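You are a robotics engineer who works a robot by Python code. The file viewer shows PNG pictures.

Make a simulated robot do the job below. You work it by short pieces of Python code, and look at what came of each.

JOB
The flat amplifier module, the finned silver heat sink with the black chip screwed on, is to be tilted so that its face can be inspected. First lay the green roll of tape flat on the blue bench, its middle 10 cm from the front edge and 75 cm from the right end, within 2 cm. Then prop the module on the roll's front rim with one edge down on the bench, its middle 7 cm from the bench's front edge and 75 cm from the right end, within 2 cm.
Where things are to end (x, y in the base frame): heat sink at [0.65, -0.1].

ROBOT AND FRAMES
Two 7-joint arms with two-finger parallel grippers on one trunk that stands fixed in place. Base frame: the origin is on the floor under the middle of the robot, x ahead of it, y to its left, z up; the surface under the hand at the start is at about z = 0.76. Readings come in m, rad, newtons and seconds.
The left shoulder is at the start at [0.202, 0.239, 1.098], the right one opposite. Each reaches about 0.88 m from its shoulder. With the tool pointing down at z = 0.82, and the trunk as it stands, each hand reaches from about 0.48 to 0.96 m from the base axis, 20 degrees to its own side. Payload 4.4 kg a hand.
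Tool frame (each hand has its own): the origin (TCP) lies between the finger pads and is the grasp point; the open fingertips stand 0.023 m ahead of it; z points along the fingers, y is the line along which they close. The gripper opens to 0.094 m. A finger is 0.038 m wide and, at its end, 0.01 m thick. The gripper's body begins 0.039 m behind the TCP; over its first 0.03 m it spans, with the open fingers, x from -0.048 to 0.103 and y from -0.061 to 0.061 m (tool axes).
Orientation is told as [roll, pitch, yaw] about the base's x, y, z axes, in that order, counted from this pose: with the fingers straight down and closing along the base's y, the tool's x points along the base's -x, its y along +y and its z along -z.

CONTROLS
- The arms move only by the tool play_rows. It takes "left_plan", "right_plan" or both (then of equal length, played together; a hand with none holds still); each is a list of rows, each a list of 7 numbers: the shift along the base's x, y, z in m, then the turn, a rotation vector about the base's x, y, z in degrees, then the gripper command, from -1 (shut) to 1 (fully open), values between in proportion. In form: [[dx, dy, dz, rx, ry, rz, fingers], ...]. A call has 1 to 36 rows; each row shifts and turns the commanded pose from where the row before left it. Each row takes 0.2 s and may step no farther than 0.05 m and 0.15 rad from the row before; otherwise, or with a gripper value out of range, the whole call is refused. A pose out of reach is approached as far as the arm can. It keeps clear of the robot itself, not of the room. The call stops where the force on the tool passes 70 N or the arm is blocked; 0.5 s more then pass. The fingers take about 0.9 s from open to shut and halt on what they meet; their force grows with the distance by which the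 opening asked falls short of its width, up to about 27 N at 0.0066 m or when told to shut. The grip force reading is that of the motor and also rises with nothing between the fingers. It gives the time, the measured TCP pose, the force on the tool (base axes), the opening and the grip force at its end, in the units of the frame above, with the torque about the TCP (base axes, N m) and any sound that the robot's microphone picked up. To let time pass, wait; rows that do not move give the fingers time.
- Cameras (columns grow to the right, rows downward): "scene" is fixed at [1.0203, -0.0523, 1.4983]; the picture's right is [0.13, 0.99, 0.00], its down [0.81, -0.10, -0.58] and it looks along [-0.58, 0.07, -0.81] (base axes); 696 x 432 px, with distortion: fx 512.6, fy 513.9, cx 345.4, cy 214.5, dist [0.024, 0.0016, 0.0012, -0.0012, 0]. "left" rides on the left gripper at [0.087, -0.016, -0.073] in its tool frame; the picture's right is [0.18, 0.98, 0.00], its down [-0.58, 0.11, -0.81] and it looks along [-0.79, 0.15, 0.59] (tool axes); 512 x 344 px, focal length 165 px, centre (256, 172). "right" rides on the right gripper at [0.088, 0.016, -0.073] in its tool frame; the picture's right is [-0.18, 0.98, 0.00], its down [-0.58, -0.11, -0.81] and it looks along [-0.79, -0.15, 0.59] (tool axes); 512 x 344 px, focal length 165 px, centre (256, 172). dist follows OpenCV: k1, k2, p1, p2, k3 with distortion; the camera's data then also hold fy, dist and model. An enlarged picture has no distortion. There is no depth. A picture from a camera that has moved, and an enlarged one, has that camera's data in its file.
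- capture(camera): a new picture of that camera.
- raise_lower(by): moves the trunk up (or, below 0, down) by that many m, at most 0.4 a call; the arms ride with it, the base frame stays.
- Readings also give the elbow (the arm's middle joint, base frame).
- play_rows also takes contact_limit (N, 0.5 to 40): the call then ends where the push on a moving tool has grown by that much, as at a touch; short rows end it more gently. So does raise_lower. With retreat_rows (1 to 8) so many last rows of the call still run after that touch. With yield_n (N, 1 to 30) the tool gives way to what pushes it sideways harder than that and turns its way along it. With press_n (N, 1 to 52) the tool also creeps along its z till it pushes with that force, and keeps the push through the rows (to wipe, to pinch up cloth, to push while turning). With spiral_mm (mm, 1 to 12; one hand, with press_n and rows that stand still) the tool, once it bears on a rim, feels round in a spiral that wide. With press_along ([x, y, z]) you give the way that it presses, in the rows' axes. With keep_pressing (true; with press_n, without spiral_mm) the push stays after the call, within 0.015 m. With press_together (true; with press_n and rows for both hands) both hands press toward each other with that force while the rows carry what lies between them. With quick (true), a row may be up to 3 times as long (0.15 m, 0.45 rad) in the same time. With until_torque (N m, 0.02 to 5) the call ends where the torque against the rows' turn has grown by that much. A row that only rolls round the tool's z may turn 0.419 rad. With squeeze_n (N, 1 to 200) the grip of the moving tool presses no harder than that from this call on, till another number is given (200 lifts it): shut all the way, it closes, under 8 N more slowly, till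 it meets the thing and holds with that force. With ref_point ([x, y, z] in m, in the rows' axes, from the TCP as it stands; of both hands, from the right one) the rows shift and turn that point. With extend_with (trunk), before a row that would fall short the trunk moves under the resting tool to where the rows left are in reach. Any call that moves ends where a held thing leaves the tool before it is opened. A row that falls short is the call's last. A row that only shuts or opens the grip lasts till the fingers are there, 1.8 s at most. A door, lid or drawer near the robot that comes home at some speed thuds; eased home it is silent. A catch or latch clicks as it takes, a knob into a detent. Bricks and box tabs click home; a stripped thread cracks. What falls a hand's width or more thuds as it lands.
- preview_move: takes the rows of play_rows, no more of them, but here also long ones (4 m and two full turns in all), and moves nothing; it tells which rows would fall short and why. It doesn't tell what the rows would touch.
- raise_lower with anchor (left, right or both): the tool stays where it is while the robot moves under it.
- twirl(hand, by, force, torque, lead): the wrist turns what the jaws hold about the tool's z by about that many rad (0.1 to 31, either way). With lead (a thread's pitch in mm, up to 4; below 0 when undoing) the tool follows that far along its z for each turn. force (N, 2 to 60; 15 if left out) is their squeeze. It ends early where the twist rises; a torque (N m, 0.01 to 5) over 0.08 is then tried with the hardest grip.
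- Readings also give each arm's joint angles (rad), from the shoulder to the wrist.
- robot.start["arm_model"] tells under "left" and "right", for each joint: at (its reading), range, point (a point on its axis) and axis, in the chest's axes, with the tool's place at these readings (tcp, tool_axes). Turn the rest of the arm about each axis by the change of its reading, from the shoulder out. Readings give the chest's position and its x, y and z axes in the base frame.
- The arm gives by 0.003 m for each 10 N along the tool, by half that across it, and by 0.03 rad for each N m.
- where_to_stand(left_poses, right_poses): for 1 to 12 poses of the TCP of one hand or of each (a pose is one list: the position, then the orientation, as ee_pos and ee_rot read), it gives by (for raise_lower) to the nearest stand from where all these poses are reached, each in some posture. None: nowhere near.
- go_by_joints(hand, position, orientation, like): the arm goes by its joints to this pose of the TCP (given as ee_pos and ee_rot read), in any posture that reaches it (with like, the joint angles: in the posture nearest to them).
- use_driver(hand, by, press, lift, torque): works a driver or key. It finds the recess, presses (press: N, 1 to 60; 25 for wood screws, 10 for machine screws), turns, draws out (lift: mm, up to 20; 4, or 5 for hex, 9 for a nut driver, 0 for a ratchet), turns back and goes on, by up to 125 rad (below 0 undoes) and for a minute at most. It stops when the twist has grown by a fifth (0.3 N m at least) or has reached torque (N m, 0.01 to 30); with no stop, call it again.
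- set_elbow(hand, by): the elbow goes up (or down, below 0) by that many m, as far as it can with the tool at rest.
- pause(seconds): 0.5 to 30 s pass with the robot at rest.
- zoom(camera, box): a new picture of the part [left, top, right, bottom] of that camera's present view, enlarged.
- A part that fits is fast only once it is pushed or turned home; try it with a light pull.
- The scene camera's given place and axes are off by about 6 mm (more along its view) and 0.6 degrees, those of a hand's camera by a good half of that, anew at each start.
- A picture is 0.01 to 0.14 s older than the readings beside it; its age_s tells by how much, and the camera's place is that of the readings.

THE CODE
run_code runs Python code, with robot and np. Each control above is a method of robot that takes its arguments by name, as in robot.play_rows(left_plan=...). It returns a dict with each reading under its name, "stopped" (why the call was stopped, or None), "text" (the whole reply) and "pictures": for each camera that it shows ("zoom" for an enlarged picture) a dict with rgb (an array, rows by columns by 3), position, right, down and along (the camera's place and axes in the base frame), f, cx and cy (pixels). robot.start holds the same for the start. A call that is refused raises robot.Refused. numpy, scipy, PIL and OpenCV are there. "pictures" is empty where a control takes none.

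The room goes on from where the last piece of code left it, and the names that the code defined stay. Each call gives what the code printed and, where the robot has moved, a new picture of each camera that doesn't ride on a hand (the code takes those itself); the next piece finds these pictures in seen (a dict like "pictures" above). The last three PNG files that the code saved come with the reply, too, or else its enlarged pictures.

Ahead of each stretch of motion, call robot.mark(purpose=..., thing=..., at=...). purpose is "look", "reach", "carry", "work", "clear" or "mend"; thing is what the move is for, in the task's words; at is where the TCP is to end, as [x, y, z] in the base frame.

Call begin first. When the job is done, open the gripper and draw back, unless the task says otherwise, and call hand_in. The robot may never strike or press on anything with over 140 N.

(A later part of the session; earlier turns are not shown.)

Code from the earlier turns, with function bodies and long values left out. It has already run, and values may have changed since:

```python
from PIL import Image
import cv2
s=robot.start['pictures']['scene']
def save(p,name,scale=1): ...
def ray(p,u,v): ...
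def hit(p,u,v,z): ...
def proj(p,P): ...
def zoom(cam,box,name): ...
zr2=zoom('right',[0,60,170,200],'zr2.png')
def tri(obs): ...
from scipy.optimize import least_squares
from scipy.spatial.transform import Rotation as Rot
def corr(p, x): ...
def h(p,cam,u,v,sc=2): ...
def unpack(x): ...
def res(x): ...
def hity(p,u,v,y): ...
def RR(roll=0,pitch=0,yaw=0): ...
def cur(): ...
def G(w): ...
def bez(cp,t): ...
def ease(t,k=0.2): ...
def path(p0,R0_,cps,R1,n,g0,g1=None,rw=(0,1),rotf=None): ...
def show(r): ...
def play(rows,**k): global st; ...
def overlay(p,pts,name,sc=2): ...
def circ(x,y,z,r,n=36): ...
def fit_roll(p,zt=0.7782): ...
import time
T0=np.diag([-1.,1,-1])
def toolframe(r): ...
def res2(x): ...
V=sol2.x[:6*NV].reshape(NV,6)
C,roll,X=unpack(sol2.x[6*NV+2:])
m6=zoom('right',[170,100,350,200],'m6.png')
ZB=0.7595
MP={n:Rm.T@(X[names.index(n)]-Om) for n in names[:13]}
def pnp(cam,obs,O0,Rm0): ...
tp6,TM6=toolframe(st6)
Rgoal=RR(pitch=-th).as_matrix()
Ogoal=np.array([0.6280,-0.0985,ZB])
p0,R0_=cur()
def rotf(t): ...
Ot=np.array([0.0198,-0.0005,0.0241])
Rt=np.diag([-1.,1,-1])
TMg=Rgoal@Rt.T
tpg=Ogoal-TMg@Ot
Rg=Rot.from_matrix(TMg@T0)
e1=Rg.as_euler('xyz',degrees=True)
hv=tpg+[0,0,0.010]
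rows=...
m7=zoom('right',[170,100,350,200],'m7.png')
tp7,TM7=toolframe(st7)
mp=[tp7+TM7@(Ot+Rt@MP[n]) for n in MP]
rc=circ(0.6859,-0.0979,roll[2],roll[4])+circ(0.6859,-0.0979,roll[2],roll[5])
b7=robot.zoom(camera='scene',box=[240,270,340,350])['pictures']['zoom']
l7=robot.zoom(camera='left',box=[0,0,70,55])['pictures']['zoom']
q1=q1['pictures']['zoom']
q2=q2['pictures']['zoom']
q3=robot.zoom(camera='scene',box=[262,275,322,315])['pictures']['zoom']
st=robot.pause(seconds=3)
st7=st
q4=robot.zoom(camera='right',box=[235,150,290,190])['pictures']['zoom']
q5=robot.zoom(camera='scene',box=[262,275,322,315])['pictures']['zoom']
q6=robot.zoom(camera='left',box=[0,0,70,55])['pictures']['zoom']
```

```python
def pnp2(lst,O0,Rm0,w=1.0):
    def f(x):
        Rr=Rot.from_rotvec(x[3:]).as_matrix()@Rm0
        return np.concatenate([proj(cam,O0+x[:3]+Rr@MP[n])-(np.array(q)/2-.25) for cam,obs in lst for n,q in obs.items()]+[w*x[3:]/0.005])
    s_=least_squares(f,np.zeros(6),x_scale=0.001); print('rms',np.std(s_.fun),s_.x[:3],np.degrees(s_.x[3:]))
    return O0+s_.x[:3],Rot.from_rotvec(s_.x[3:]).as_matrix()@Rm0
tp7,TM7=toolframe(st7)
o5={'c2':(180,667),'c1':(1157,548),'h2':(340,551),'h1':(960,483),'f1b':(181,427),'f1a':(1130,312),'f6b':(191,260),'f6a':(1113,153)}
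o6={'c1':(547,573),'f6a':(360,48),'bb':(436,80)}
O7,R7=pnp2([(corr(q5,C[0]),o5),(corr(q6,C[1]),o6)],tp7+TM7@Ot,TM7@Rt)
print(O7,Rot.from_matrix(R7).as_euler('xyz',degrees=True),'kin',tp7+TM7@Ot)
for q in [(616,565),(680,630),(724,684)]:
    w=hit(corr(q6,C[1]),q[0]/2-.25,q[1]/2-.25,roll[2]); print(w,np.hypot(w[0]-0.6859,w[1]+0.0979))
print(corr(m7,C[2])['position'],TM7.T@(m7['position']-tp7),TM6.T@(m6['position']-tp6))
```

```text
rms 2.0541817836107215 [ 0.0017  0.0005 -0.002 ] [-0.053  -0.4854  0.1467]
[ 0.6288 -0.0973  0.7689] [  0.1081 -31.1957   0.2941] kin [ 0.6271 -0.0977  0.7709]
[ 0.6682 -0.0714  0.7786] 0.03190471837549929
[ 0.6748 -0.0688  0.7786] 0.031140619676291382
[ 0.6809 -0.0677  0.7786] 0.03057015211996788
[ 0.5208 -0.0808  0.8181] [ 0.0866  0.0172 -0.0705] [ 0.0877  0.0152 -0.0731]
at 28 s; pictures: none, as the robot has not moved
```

```python
robot.mark(purpose='carry',thing='amplifier module',at=[0.631,-0.098,0.792])
rows=[[-0.0004,-0.0004,-0.0025,0,0,0,-1]]*2+[[0,0,-0.001,0,0,0,-1]]*8
play(rows,contact_limit=2)
st8=st
r5=robot.zoom(camera='scene',box=[262,280,322,320])['pictures']['zoom']; overlay(corr(r5,C[0]),rc,'r5.png')
r6=robot.zoom(camera='left',box=[0,0,70,55])['pictures']['zoom']; overlay(corr(r6,C[1]),rc,'r6.png')
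m8=robot.zoom(camera='right',box=[170,100,350,200])['pictures']['zoom']; save(m8,'m8.png',2)
print(m8['position']-q4['position'])
```

```text
{'stopped': "stopped in row 8 (right hand): the force on the tool changed by as much as was asked; the commanded pose now lies on the row's line, as far along as the tool got", 'time': 29.8, 'right_ee_pos': [0.6296, -0.0997, 0.7928], 'right_ee_rot': [0.002, -0.536, 0.003], 'right_contact_force': [-0.5, 0.3, -0.1], 'right_ft_torque': [-0.04, -0.01, -0.03], 'right_finger_gap': 0.0687, 'right_grip_force': 13.2, 'right_joint angles': [1.279, 0.878, -1.037, 2.117, 0.538, -1.557, 1.4], 'right_elbow': [0.4695, -0.4353, 0.9202], "right joints allow a turn about the tool's z of": [2.793, -5.585]}
["right joints allow a turn about the tool's z of: [2.793, -5.585]", "stopped in row 8 (right hand): the force on the tool changed by as much as was asked; the commanded pose now lies on the row's line, as far along as the tool got"]
[-0.003  -0.0026 -0.0085]
at 30 s; pictures: scene, r5.png, r6.png, m8.png
```

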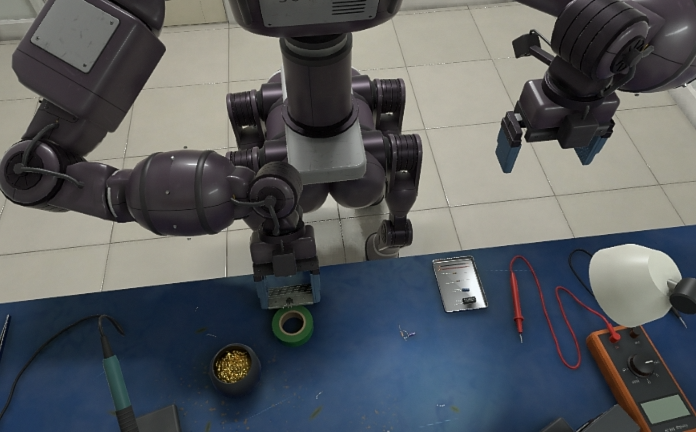

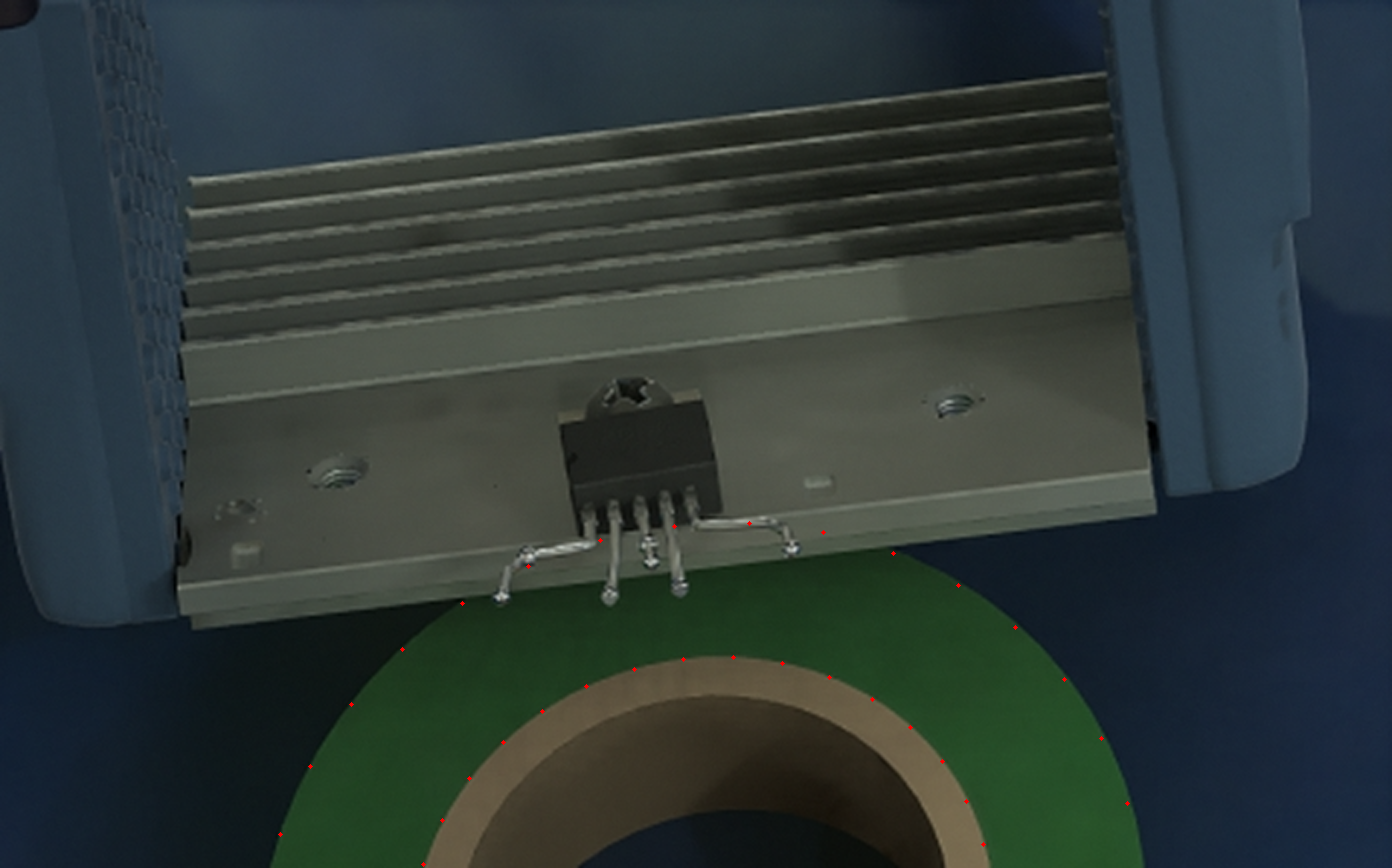

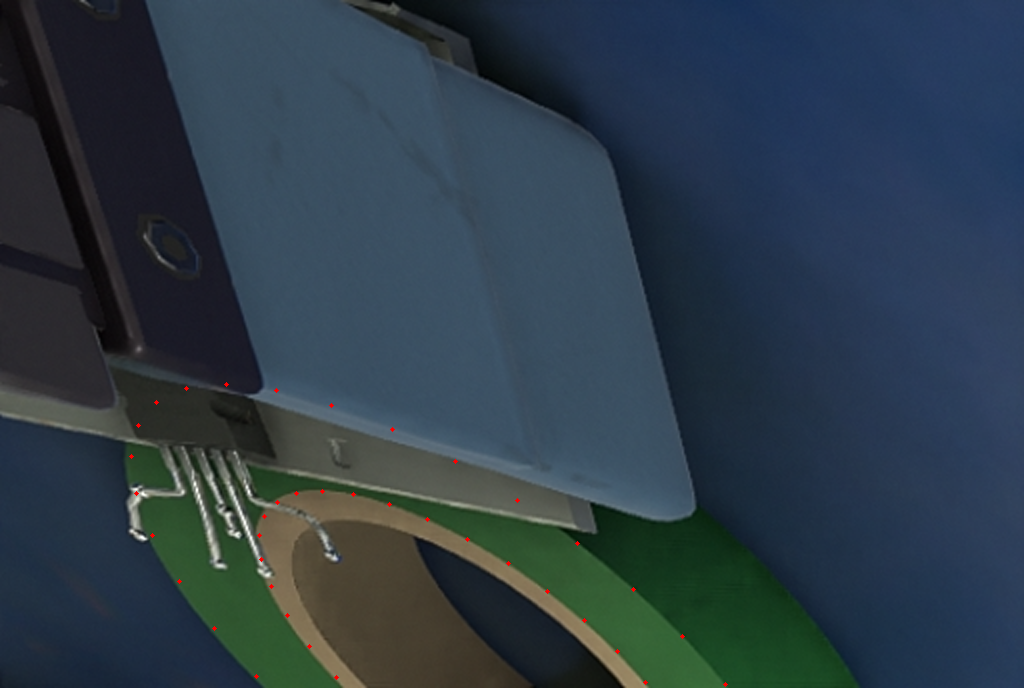

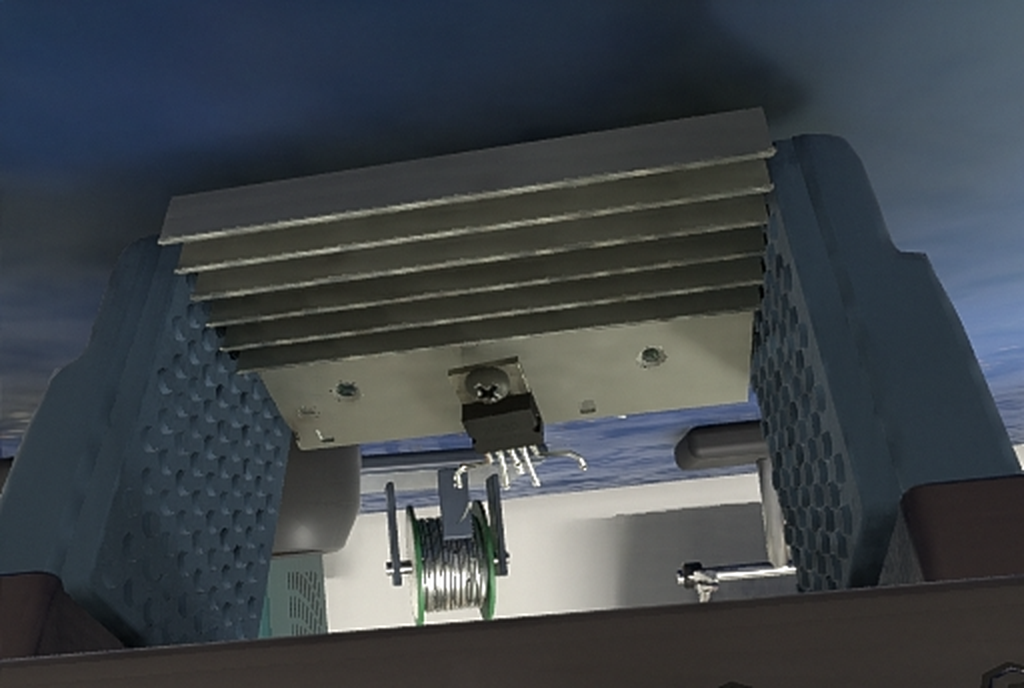

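```python
o5={'c2':(180,587),'c1':(1149,469),'h2':(338,471),'h1':(953,403),'f1b':(181,349),'f1a':(1121,233),'f6b':(190,181),'f6a':(1105,75)}
o6={'c1':(577,528),'f6a':(394,7),'bb':(470,40)}
O8,R8=pnp2([(corr(r5,C[0]),o5),(corr(r6,C[1]),o6)],O7,R7)
print(O8,Rot.from_matrix(R8).as_euler('xyz',degrees=True))
print('upper rib',O8+R8@[0.0366,0,0],'next rib',O8+R8@[0.0257,0,0],'middle',O8+R8@[0.019,0,0.0058],'rim x',0.6859-0.0308)
```

```text
rms 2.1184184131186954 [-0.002  -0.001  -0.0085] [-0.06   -0.1219  0.0689]
[ 0.6268 -0.0983  0.7604] [  0.037  -31.3173   0.3998]
upper rib [ 0.658  -0.098   0.7794] next rib [ 0.6487 -0.0981  0.7737] middle [ 0.64   -0.0982  0.7752] rim x 0.6550999999999999
at 30 s; pictures: none, as the robot has not moved
```

```python
play([[0.0015,0,-0.0003,0,0,0,-1]],contact_limit=3)
robot.mark(purpose='clear',thing='amplifier module',at=[0.58,-0.16,0.93])
play([[0,0,0,0,0,0,G(0.073)],[0,0,0,0,0,0,G(0.090)]])
r5=robot.zoom(camera='scene',box=[262,280,322,320])['pictures']['zoom']; overlay(corr(r5,C[0]),rc,'r5.png')
r6=robot.zoom(camera='left',box=[0,0,70,55])['pictures']['zoom']; overlay(corr(r6,C[1]),rc,'r6.png')
m9=robot.zoom(camera='right',box=[170,100,350,200])['pictures']['zoom']; save(m9,'m9.png',2)
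```

```text
{'stopped': None, 'time': 30.2, 'right_ee_pos': [0.6325, -0.0986, 0.7924], 'right_ee_rot': [0.002, -0.536, 0.002], 'right_contact_force': [-0.9, -0.5, 0.8], 'right_ft_torque': [-0.03, 0.0, -0.01], 'right_finger_gap': 0.0687, 'right_grip_force': 13.7, 'right_joint angles': [1.281, 0.878, -1.035, 2.11, 0.539, -1.553, 1.396], 'right_elbow': [0.4687, -0.4375, 0.9202], "right joints allow a turn about the tool's z of": [2.793, -5.585]}
["right joints allow a turn about the tool's z of: [2.793, -5.585]"]
{'stopped': None, 'time': 31.6, 'right_ee_pos': [0.6338, -0.1003, 0.7936], 'right_ee_rot': [0.002, -0.536, 0.002], 'right_contact_force': [-1.3, 0.4, 0.0], 'right_mean force': [-0.22, 0.59, 0.07], 'right_ft_torque': [0.01, 0.0, 0.01], 'right_finger_gap': 0.0896, 'right_grip_force': 0.0, 'right_joint angles': [1.281, 0.878, -1.035, 2.108, 0.541, -1.552, 1.395], 'right_elbow': [0.4687, -0.4375, 0.9202], "right joints allow a turn about the tool's z of": [2.793, -5.585]}
["right joints allow a turn about the tool's z of: [2.793, -5.585]"]
at 32 s; pictures: scene, r5.png, r6.png, m9.png
```

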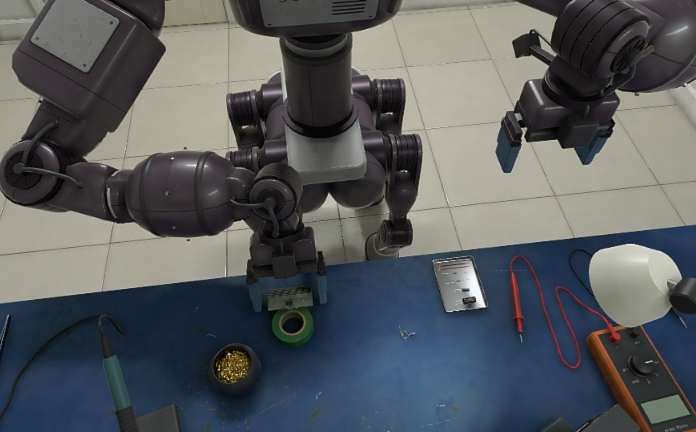

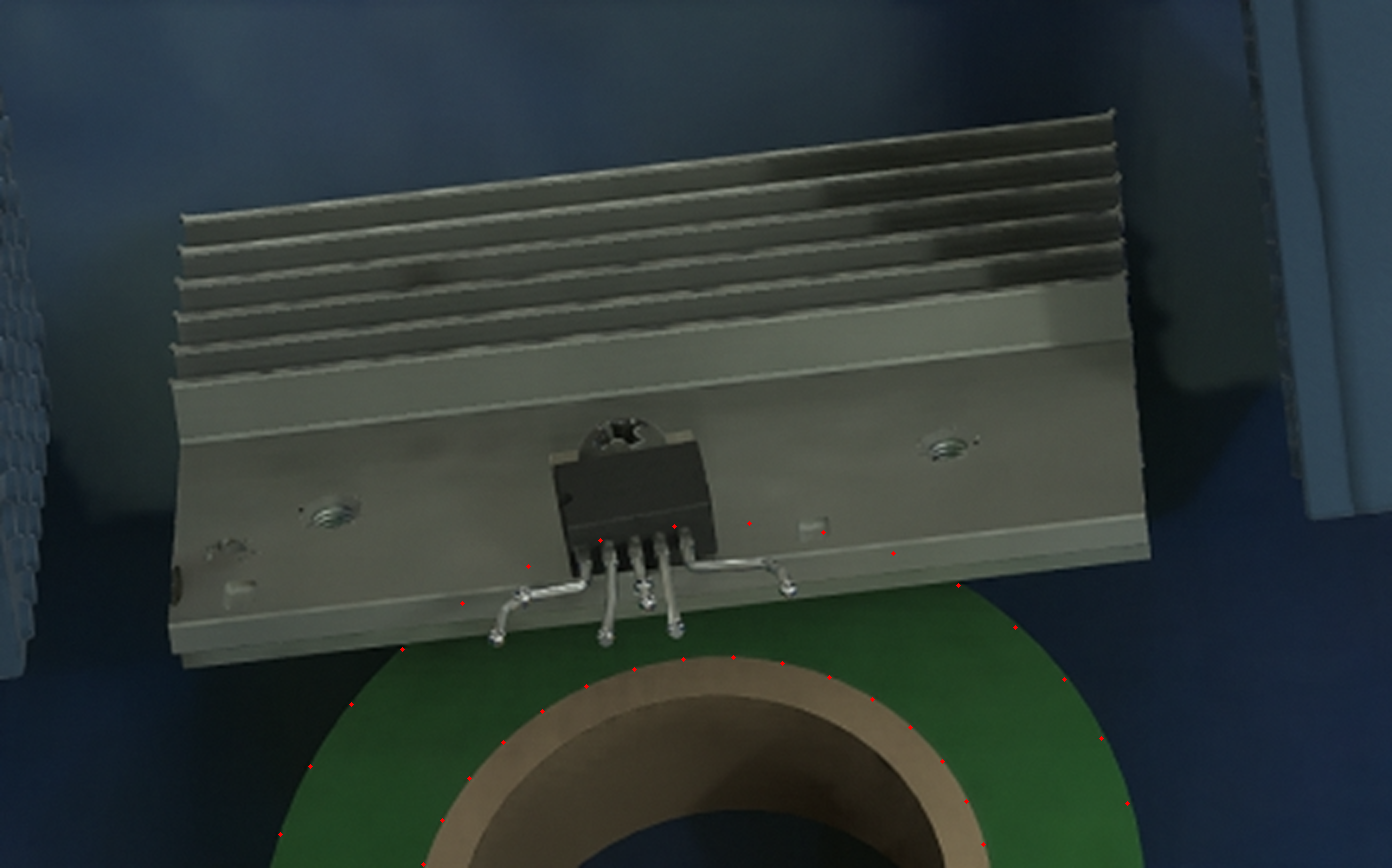

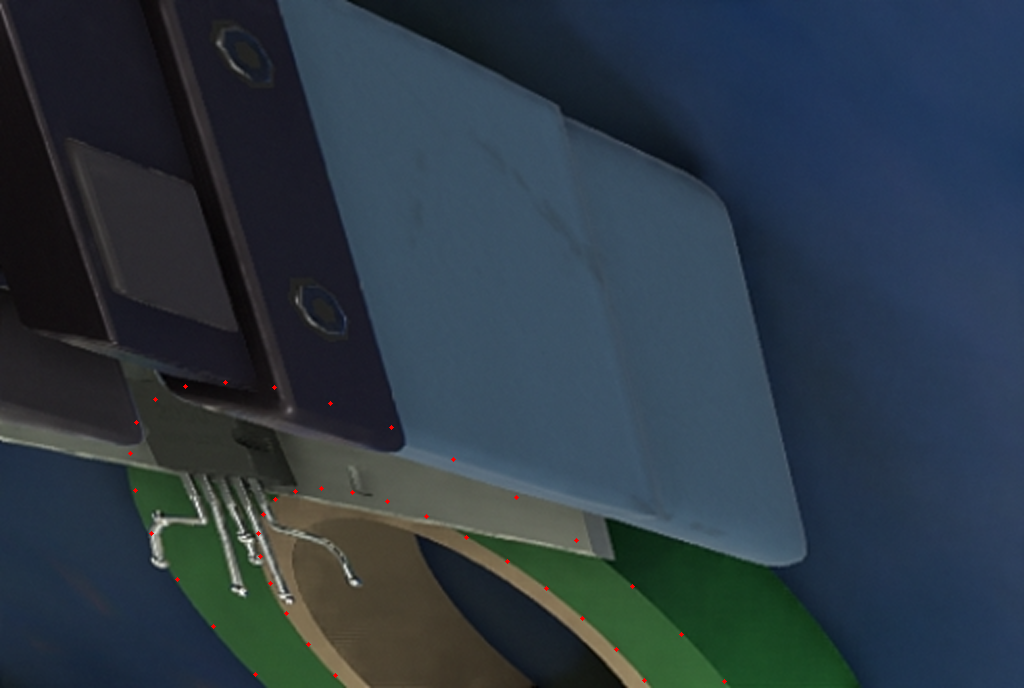

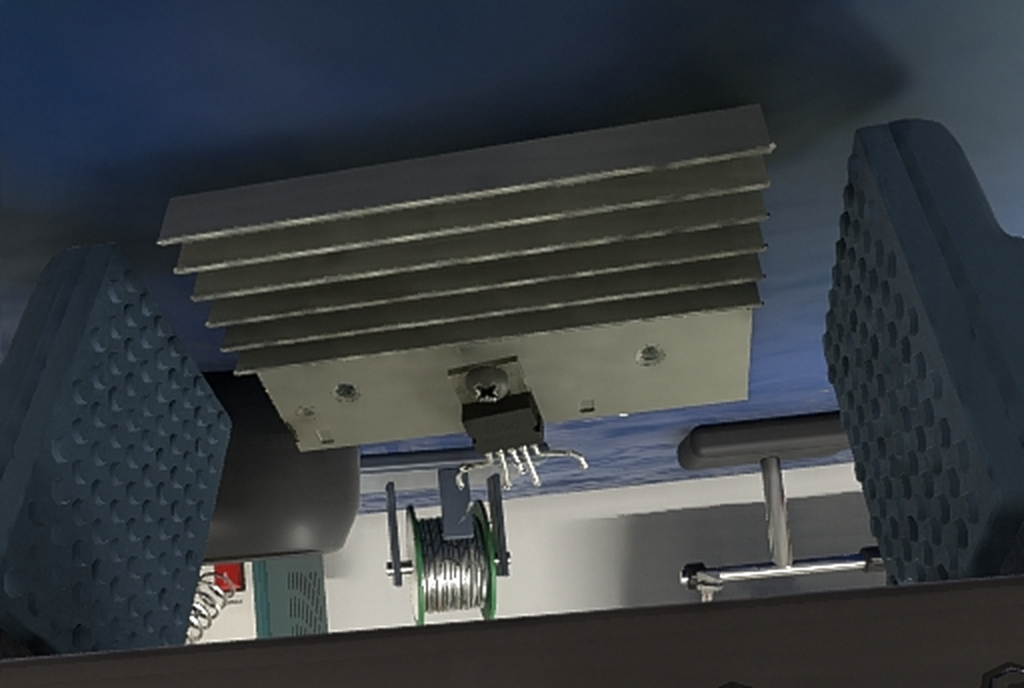

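```python
p0,R0_=cur()
end=[0.595,float(p0[1]),0.925]
rows=path(p0,R0_,[p0+[-0.03,0,0.052],end],R0_,7,G(0.090),1.0)
print(robot.preview_move(right_plan=rows)['text'])
robot.mark(purpose='clear',thing='amplifier module',at=end)
play(rows)
t0=robot.zoom(camera='scene',box=[262,280,322,320])['pictures']['zoom']
st=robot.pause(seconds=2)
t5=robot.zoom(camera='scene',box=[262,280,322,320])['pictures']['zoom']; overlay(corr(t5,C[0]),rc,'t5.png')
t6=robot.zoom(camera='left',box=[0,0,90,65])['pictures']['zoom']; save(t6,'t6.png',2)
t7=robot.zoom(camera='right',box=[170,0,350,100])['pictures']['zoom']; save(t7,'t7.png',2)
gr=lambda p:cv2.cvtColor(p['rgb'].astype(np.uint8),cv2.COLOR_RGB2GRAY).astype(np.float32)[40:300,70:600]
print(cv2.phaseCorrelate(gr(t0),gr(t5)))
```

```text
max step 0.0258 0.0
every row is in reach
{'stopped': None, 'time': 33.5, 'right_ee_pos': [0.5904, -0.0985, 0.9234], 'right_ee_rot': [0.007, -0.538, 0.0], 'right_contact_force': [-0.3, -0.7, 0.2], 'right_ft_torque': [0.03, 0.03, -0.01], 'right_finger_gap': 0.0939, 'right_grip_force': 0.0, 'right_joint angles': [1.456, 0.935, -0.902, 2.349, 0.813, -1.817, 1.494], 'right_elbow': [0.4996, -0.436, 0.9806], "right joints allow a turn about the tool's z of": [1.745, -5.411]}
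["right joints allow a turn about the tool's z of: [1.745, -5.411]"]
((0.01351939378747602, -0.00928785274186339), 0.9169609976141868)
at 36 s; pictures: scene, t5.png, t6.png, t7.png
```

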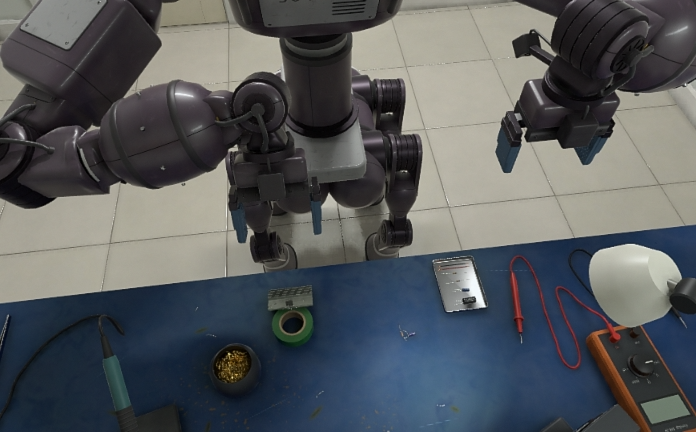

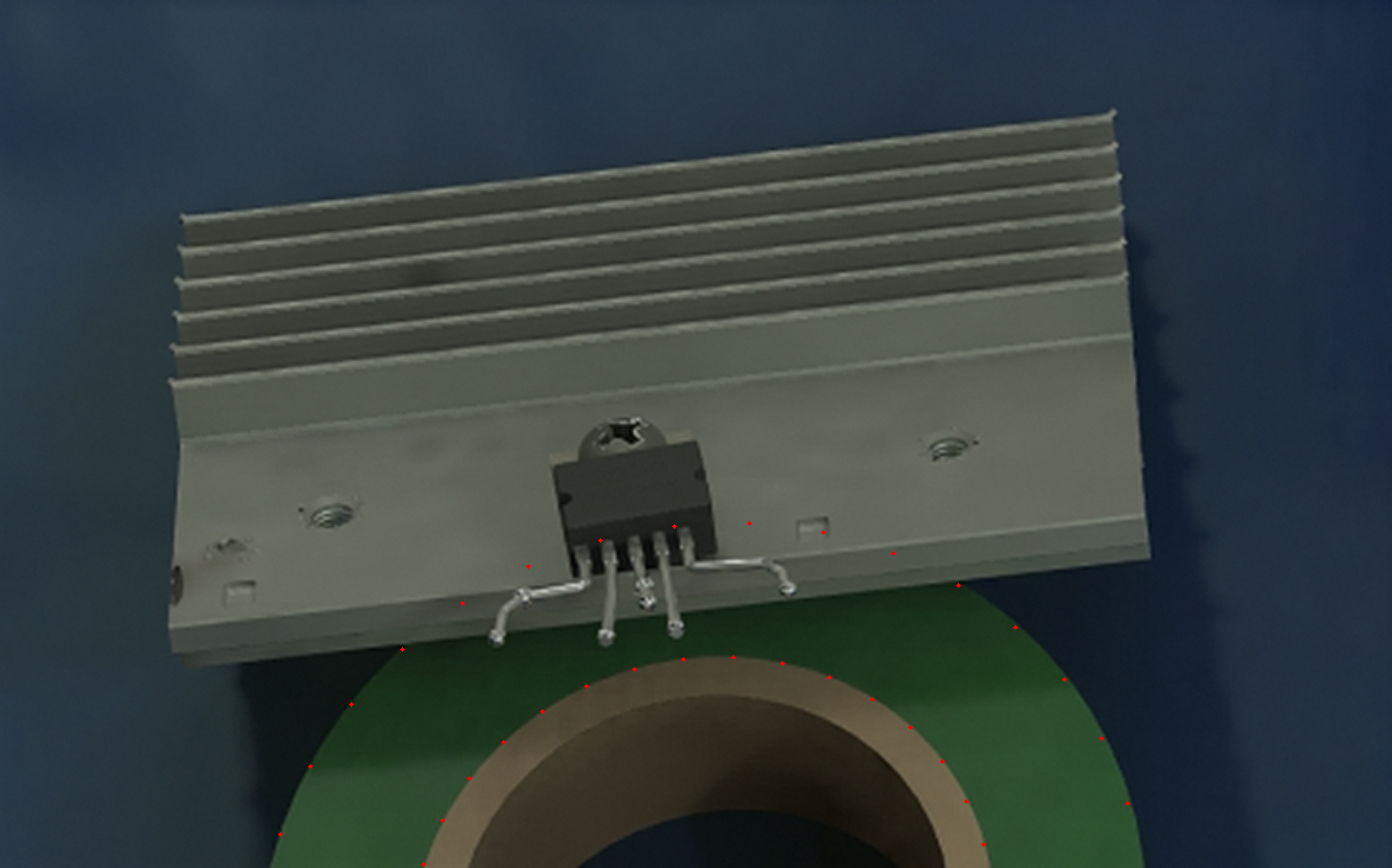

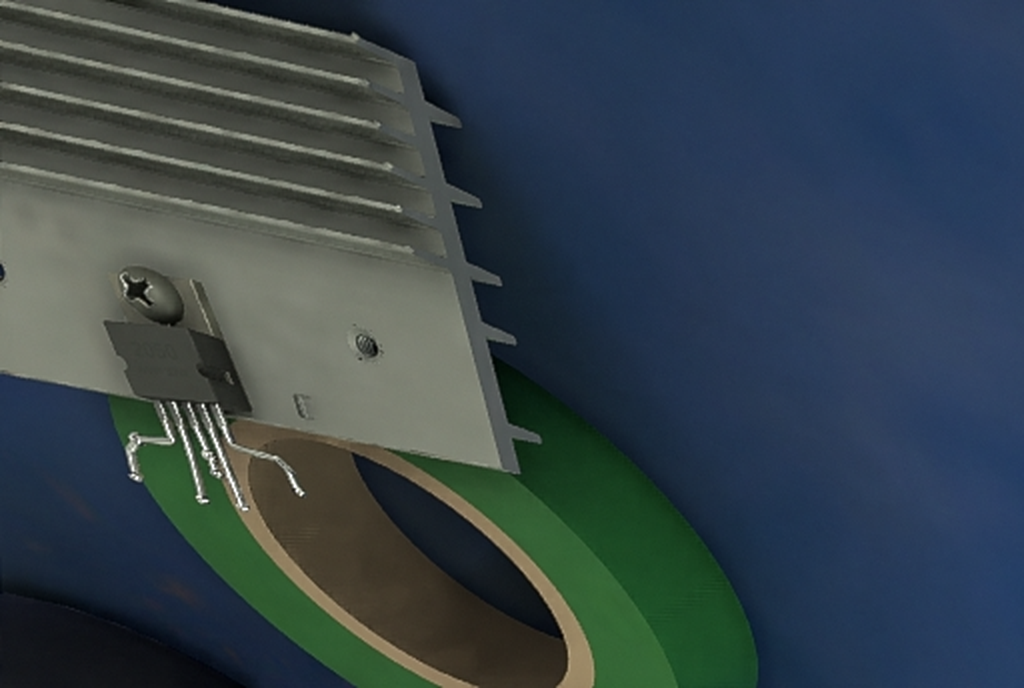

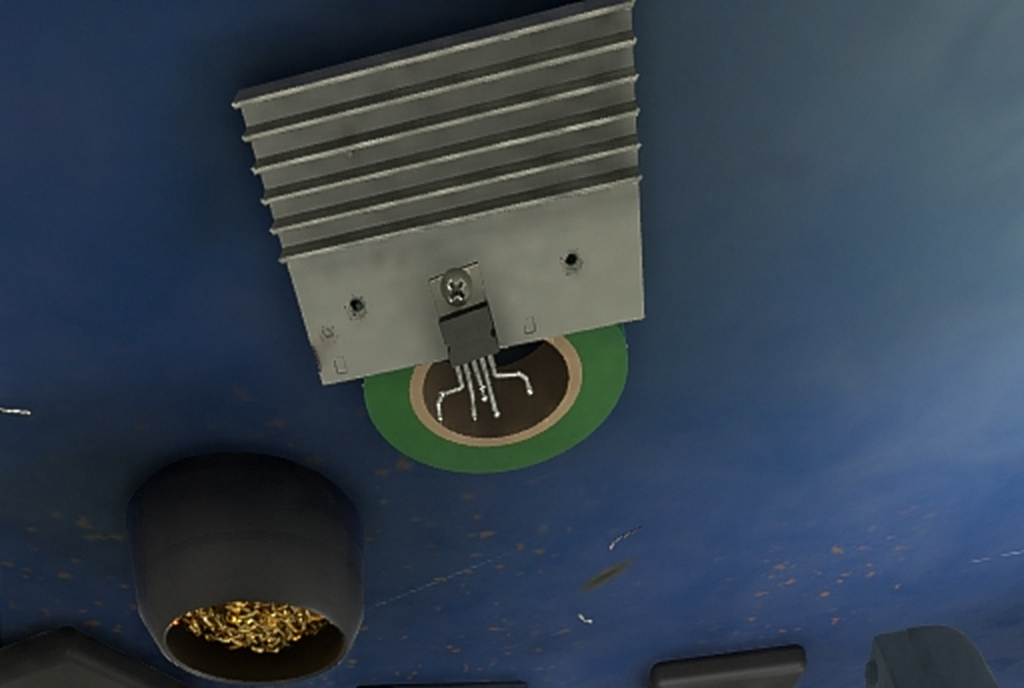

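```python
o5={'c2':(170,627),'c1':(1144,514),'h2':(331,516),'h1':(947,447),'f1b':(171,383),'f1a':(1125,273),'f6b':(182,217),'f6a':(1113,113)}
o6={'c1':(503,469),'f6a':(355,38),'bb':(414,63),'h1':(366,345),'f1a':(409,250)}
O9,R9=pnp2([(corr(t5,C[0]),o5),(corr(t6,C[1]),o6)],O8,R8)
mid=O9+R9@[0.019,0,0.0058]
print('low edge',O9,'angles',Rot.from_matrix(R9).as_euler('xyz',degrees=True),'middle',mid,'upper rib',O9+R9@[0.0366,0,0])
bf=robot.zoom(camera='scene',box=[255,295,325,350])['pictures']['zoom']; print('roll',fit_roll(corr(bf,C[0]),roll[2]))
zc=corr(zr2,C[2]+V[0])
for q in [(125,186),(245,264),(342,326)]: print('right end',hit(zc,*q,ZB))
for q in [(225,277),(345,264)]: print('front edge',hit(corr(s,C[0]),*q,ZB))
now=robot.capture(camera='scene')['pictures']['scene']
Image.fromarray(np.vstack([s['rgb'][220:],now['rgb'][220:]]).astype(np.uint8)).resize((1392,848)).save('cmp.png')
```

```text
rms 1.0317542584100439 [ 0.0029 -0.0004 -0.0002] [ 0.1258  0.1785 -0.3828]
low edge [ 0.6297 -0.0987  0.7601] angles [  0.1848 -31.1392  -0.0595] middle [ 0.643  -0.0987  0.7749] upper rib [ 0.661  -0.0987  0.7791]
roll (array([ 0.6864, -0.0978,  0.0192]), np.float64(0.001282746206519038))
right end [ 0.7158 -0.8454  0.7595]
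right end [ 0.8644 -0.8447  0.7595]
right end [ 1.0496 -0.841   0.7595]
front edge [ 0.5821 -0.2045  0.7595]
front edge [ 0.583  -0.0042  0.7595]
at 36 s; pictures: cmp.png
```

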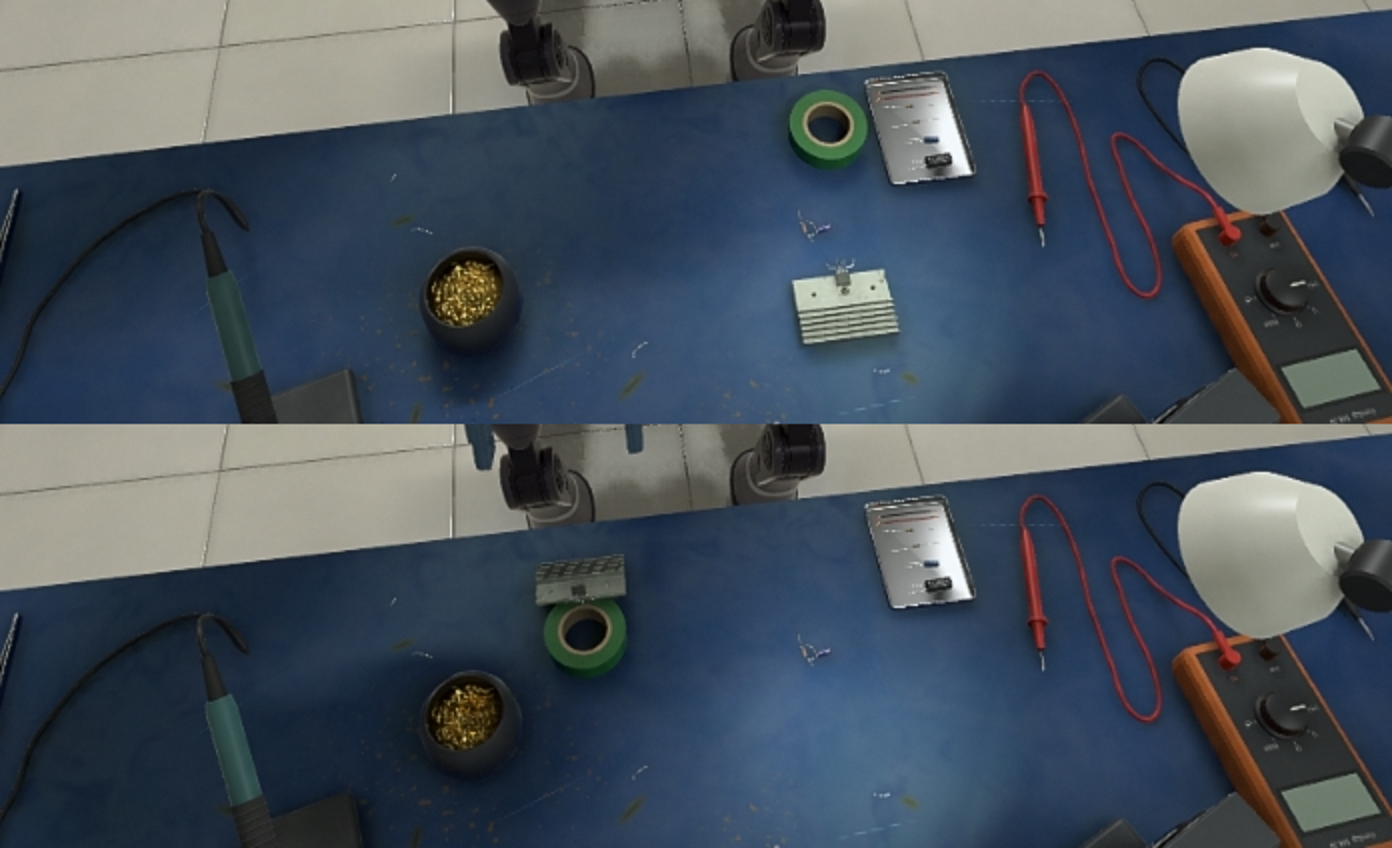

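Request:
hand_in()

```text
Handed in.
```

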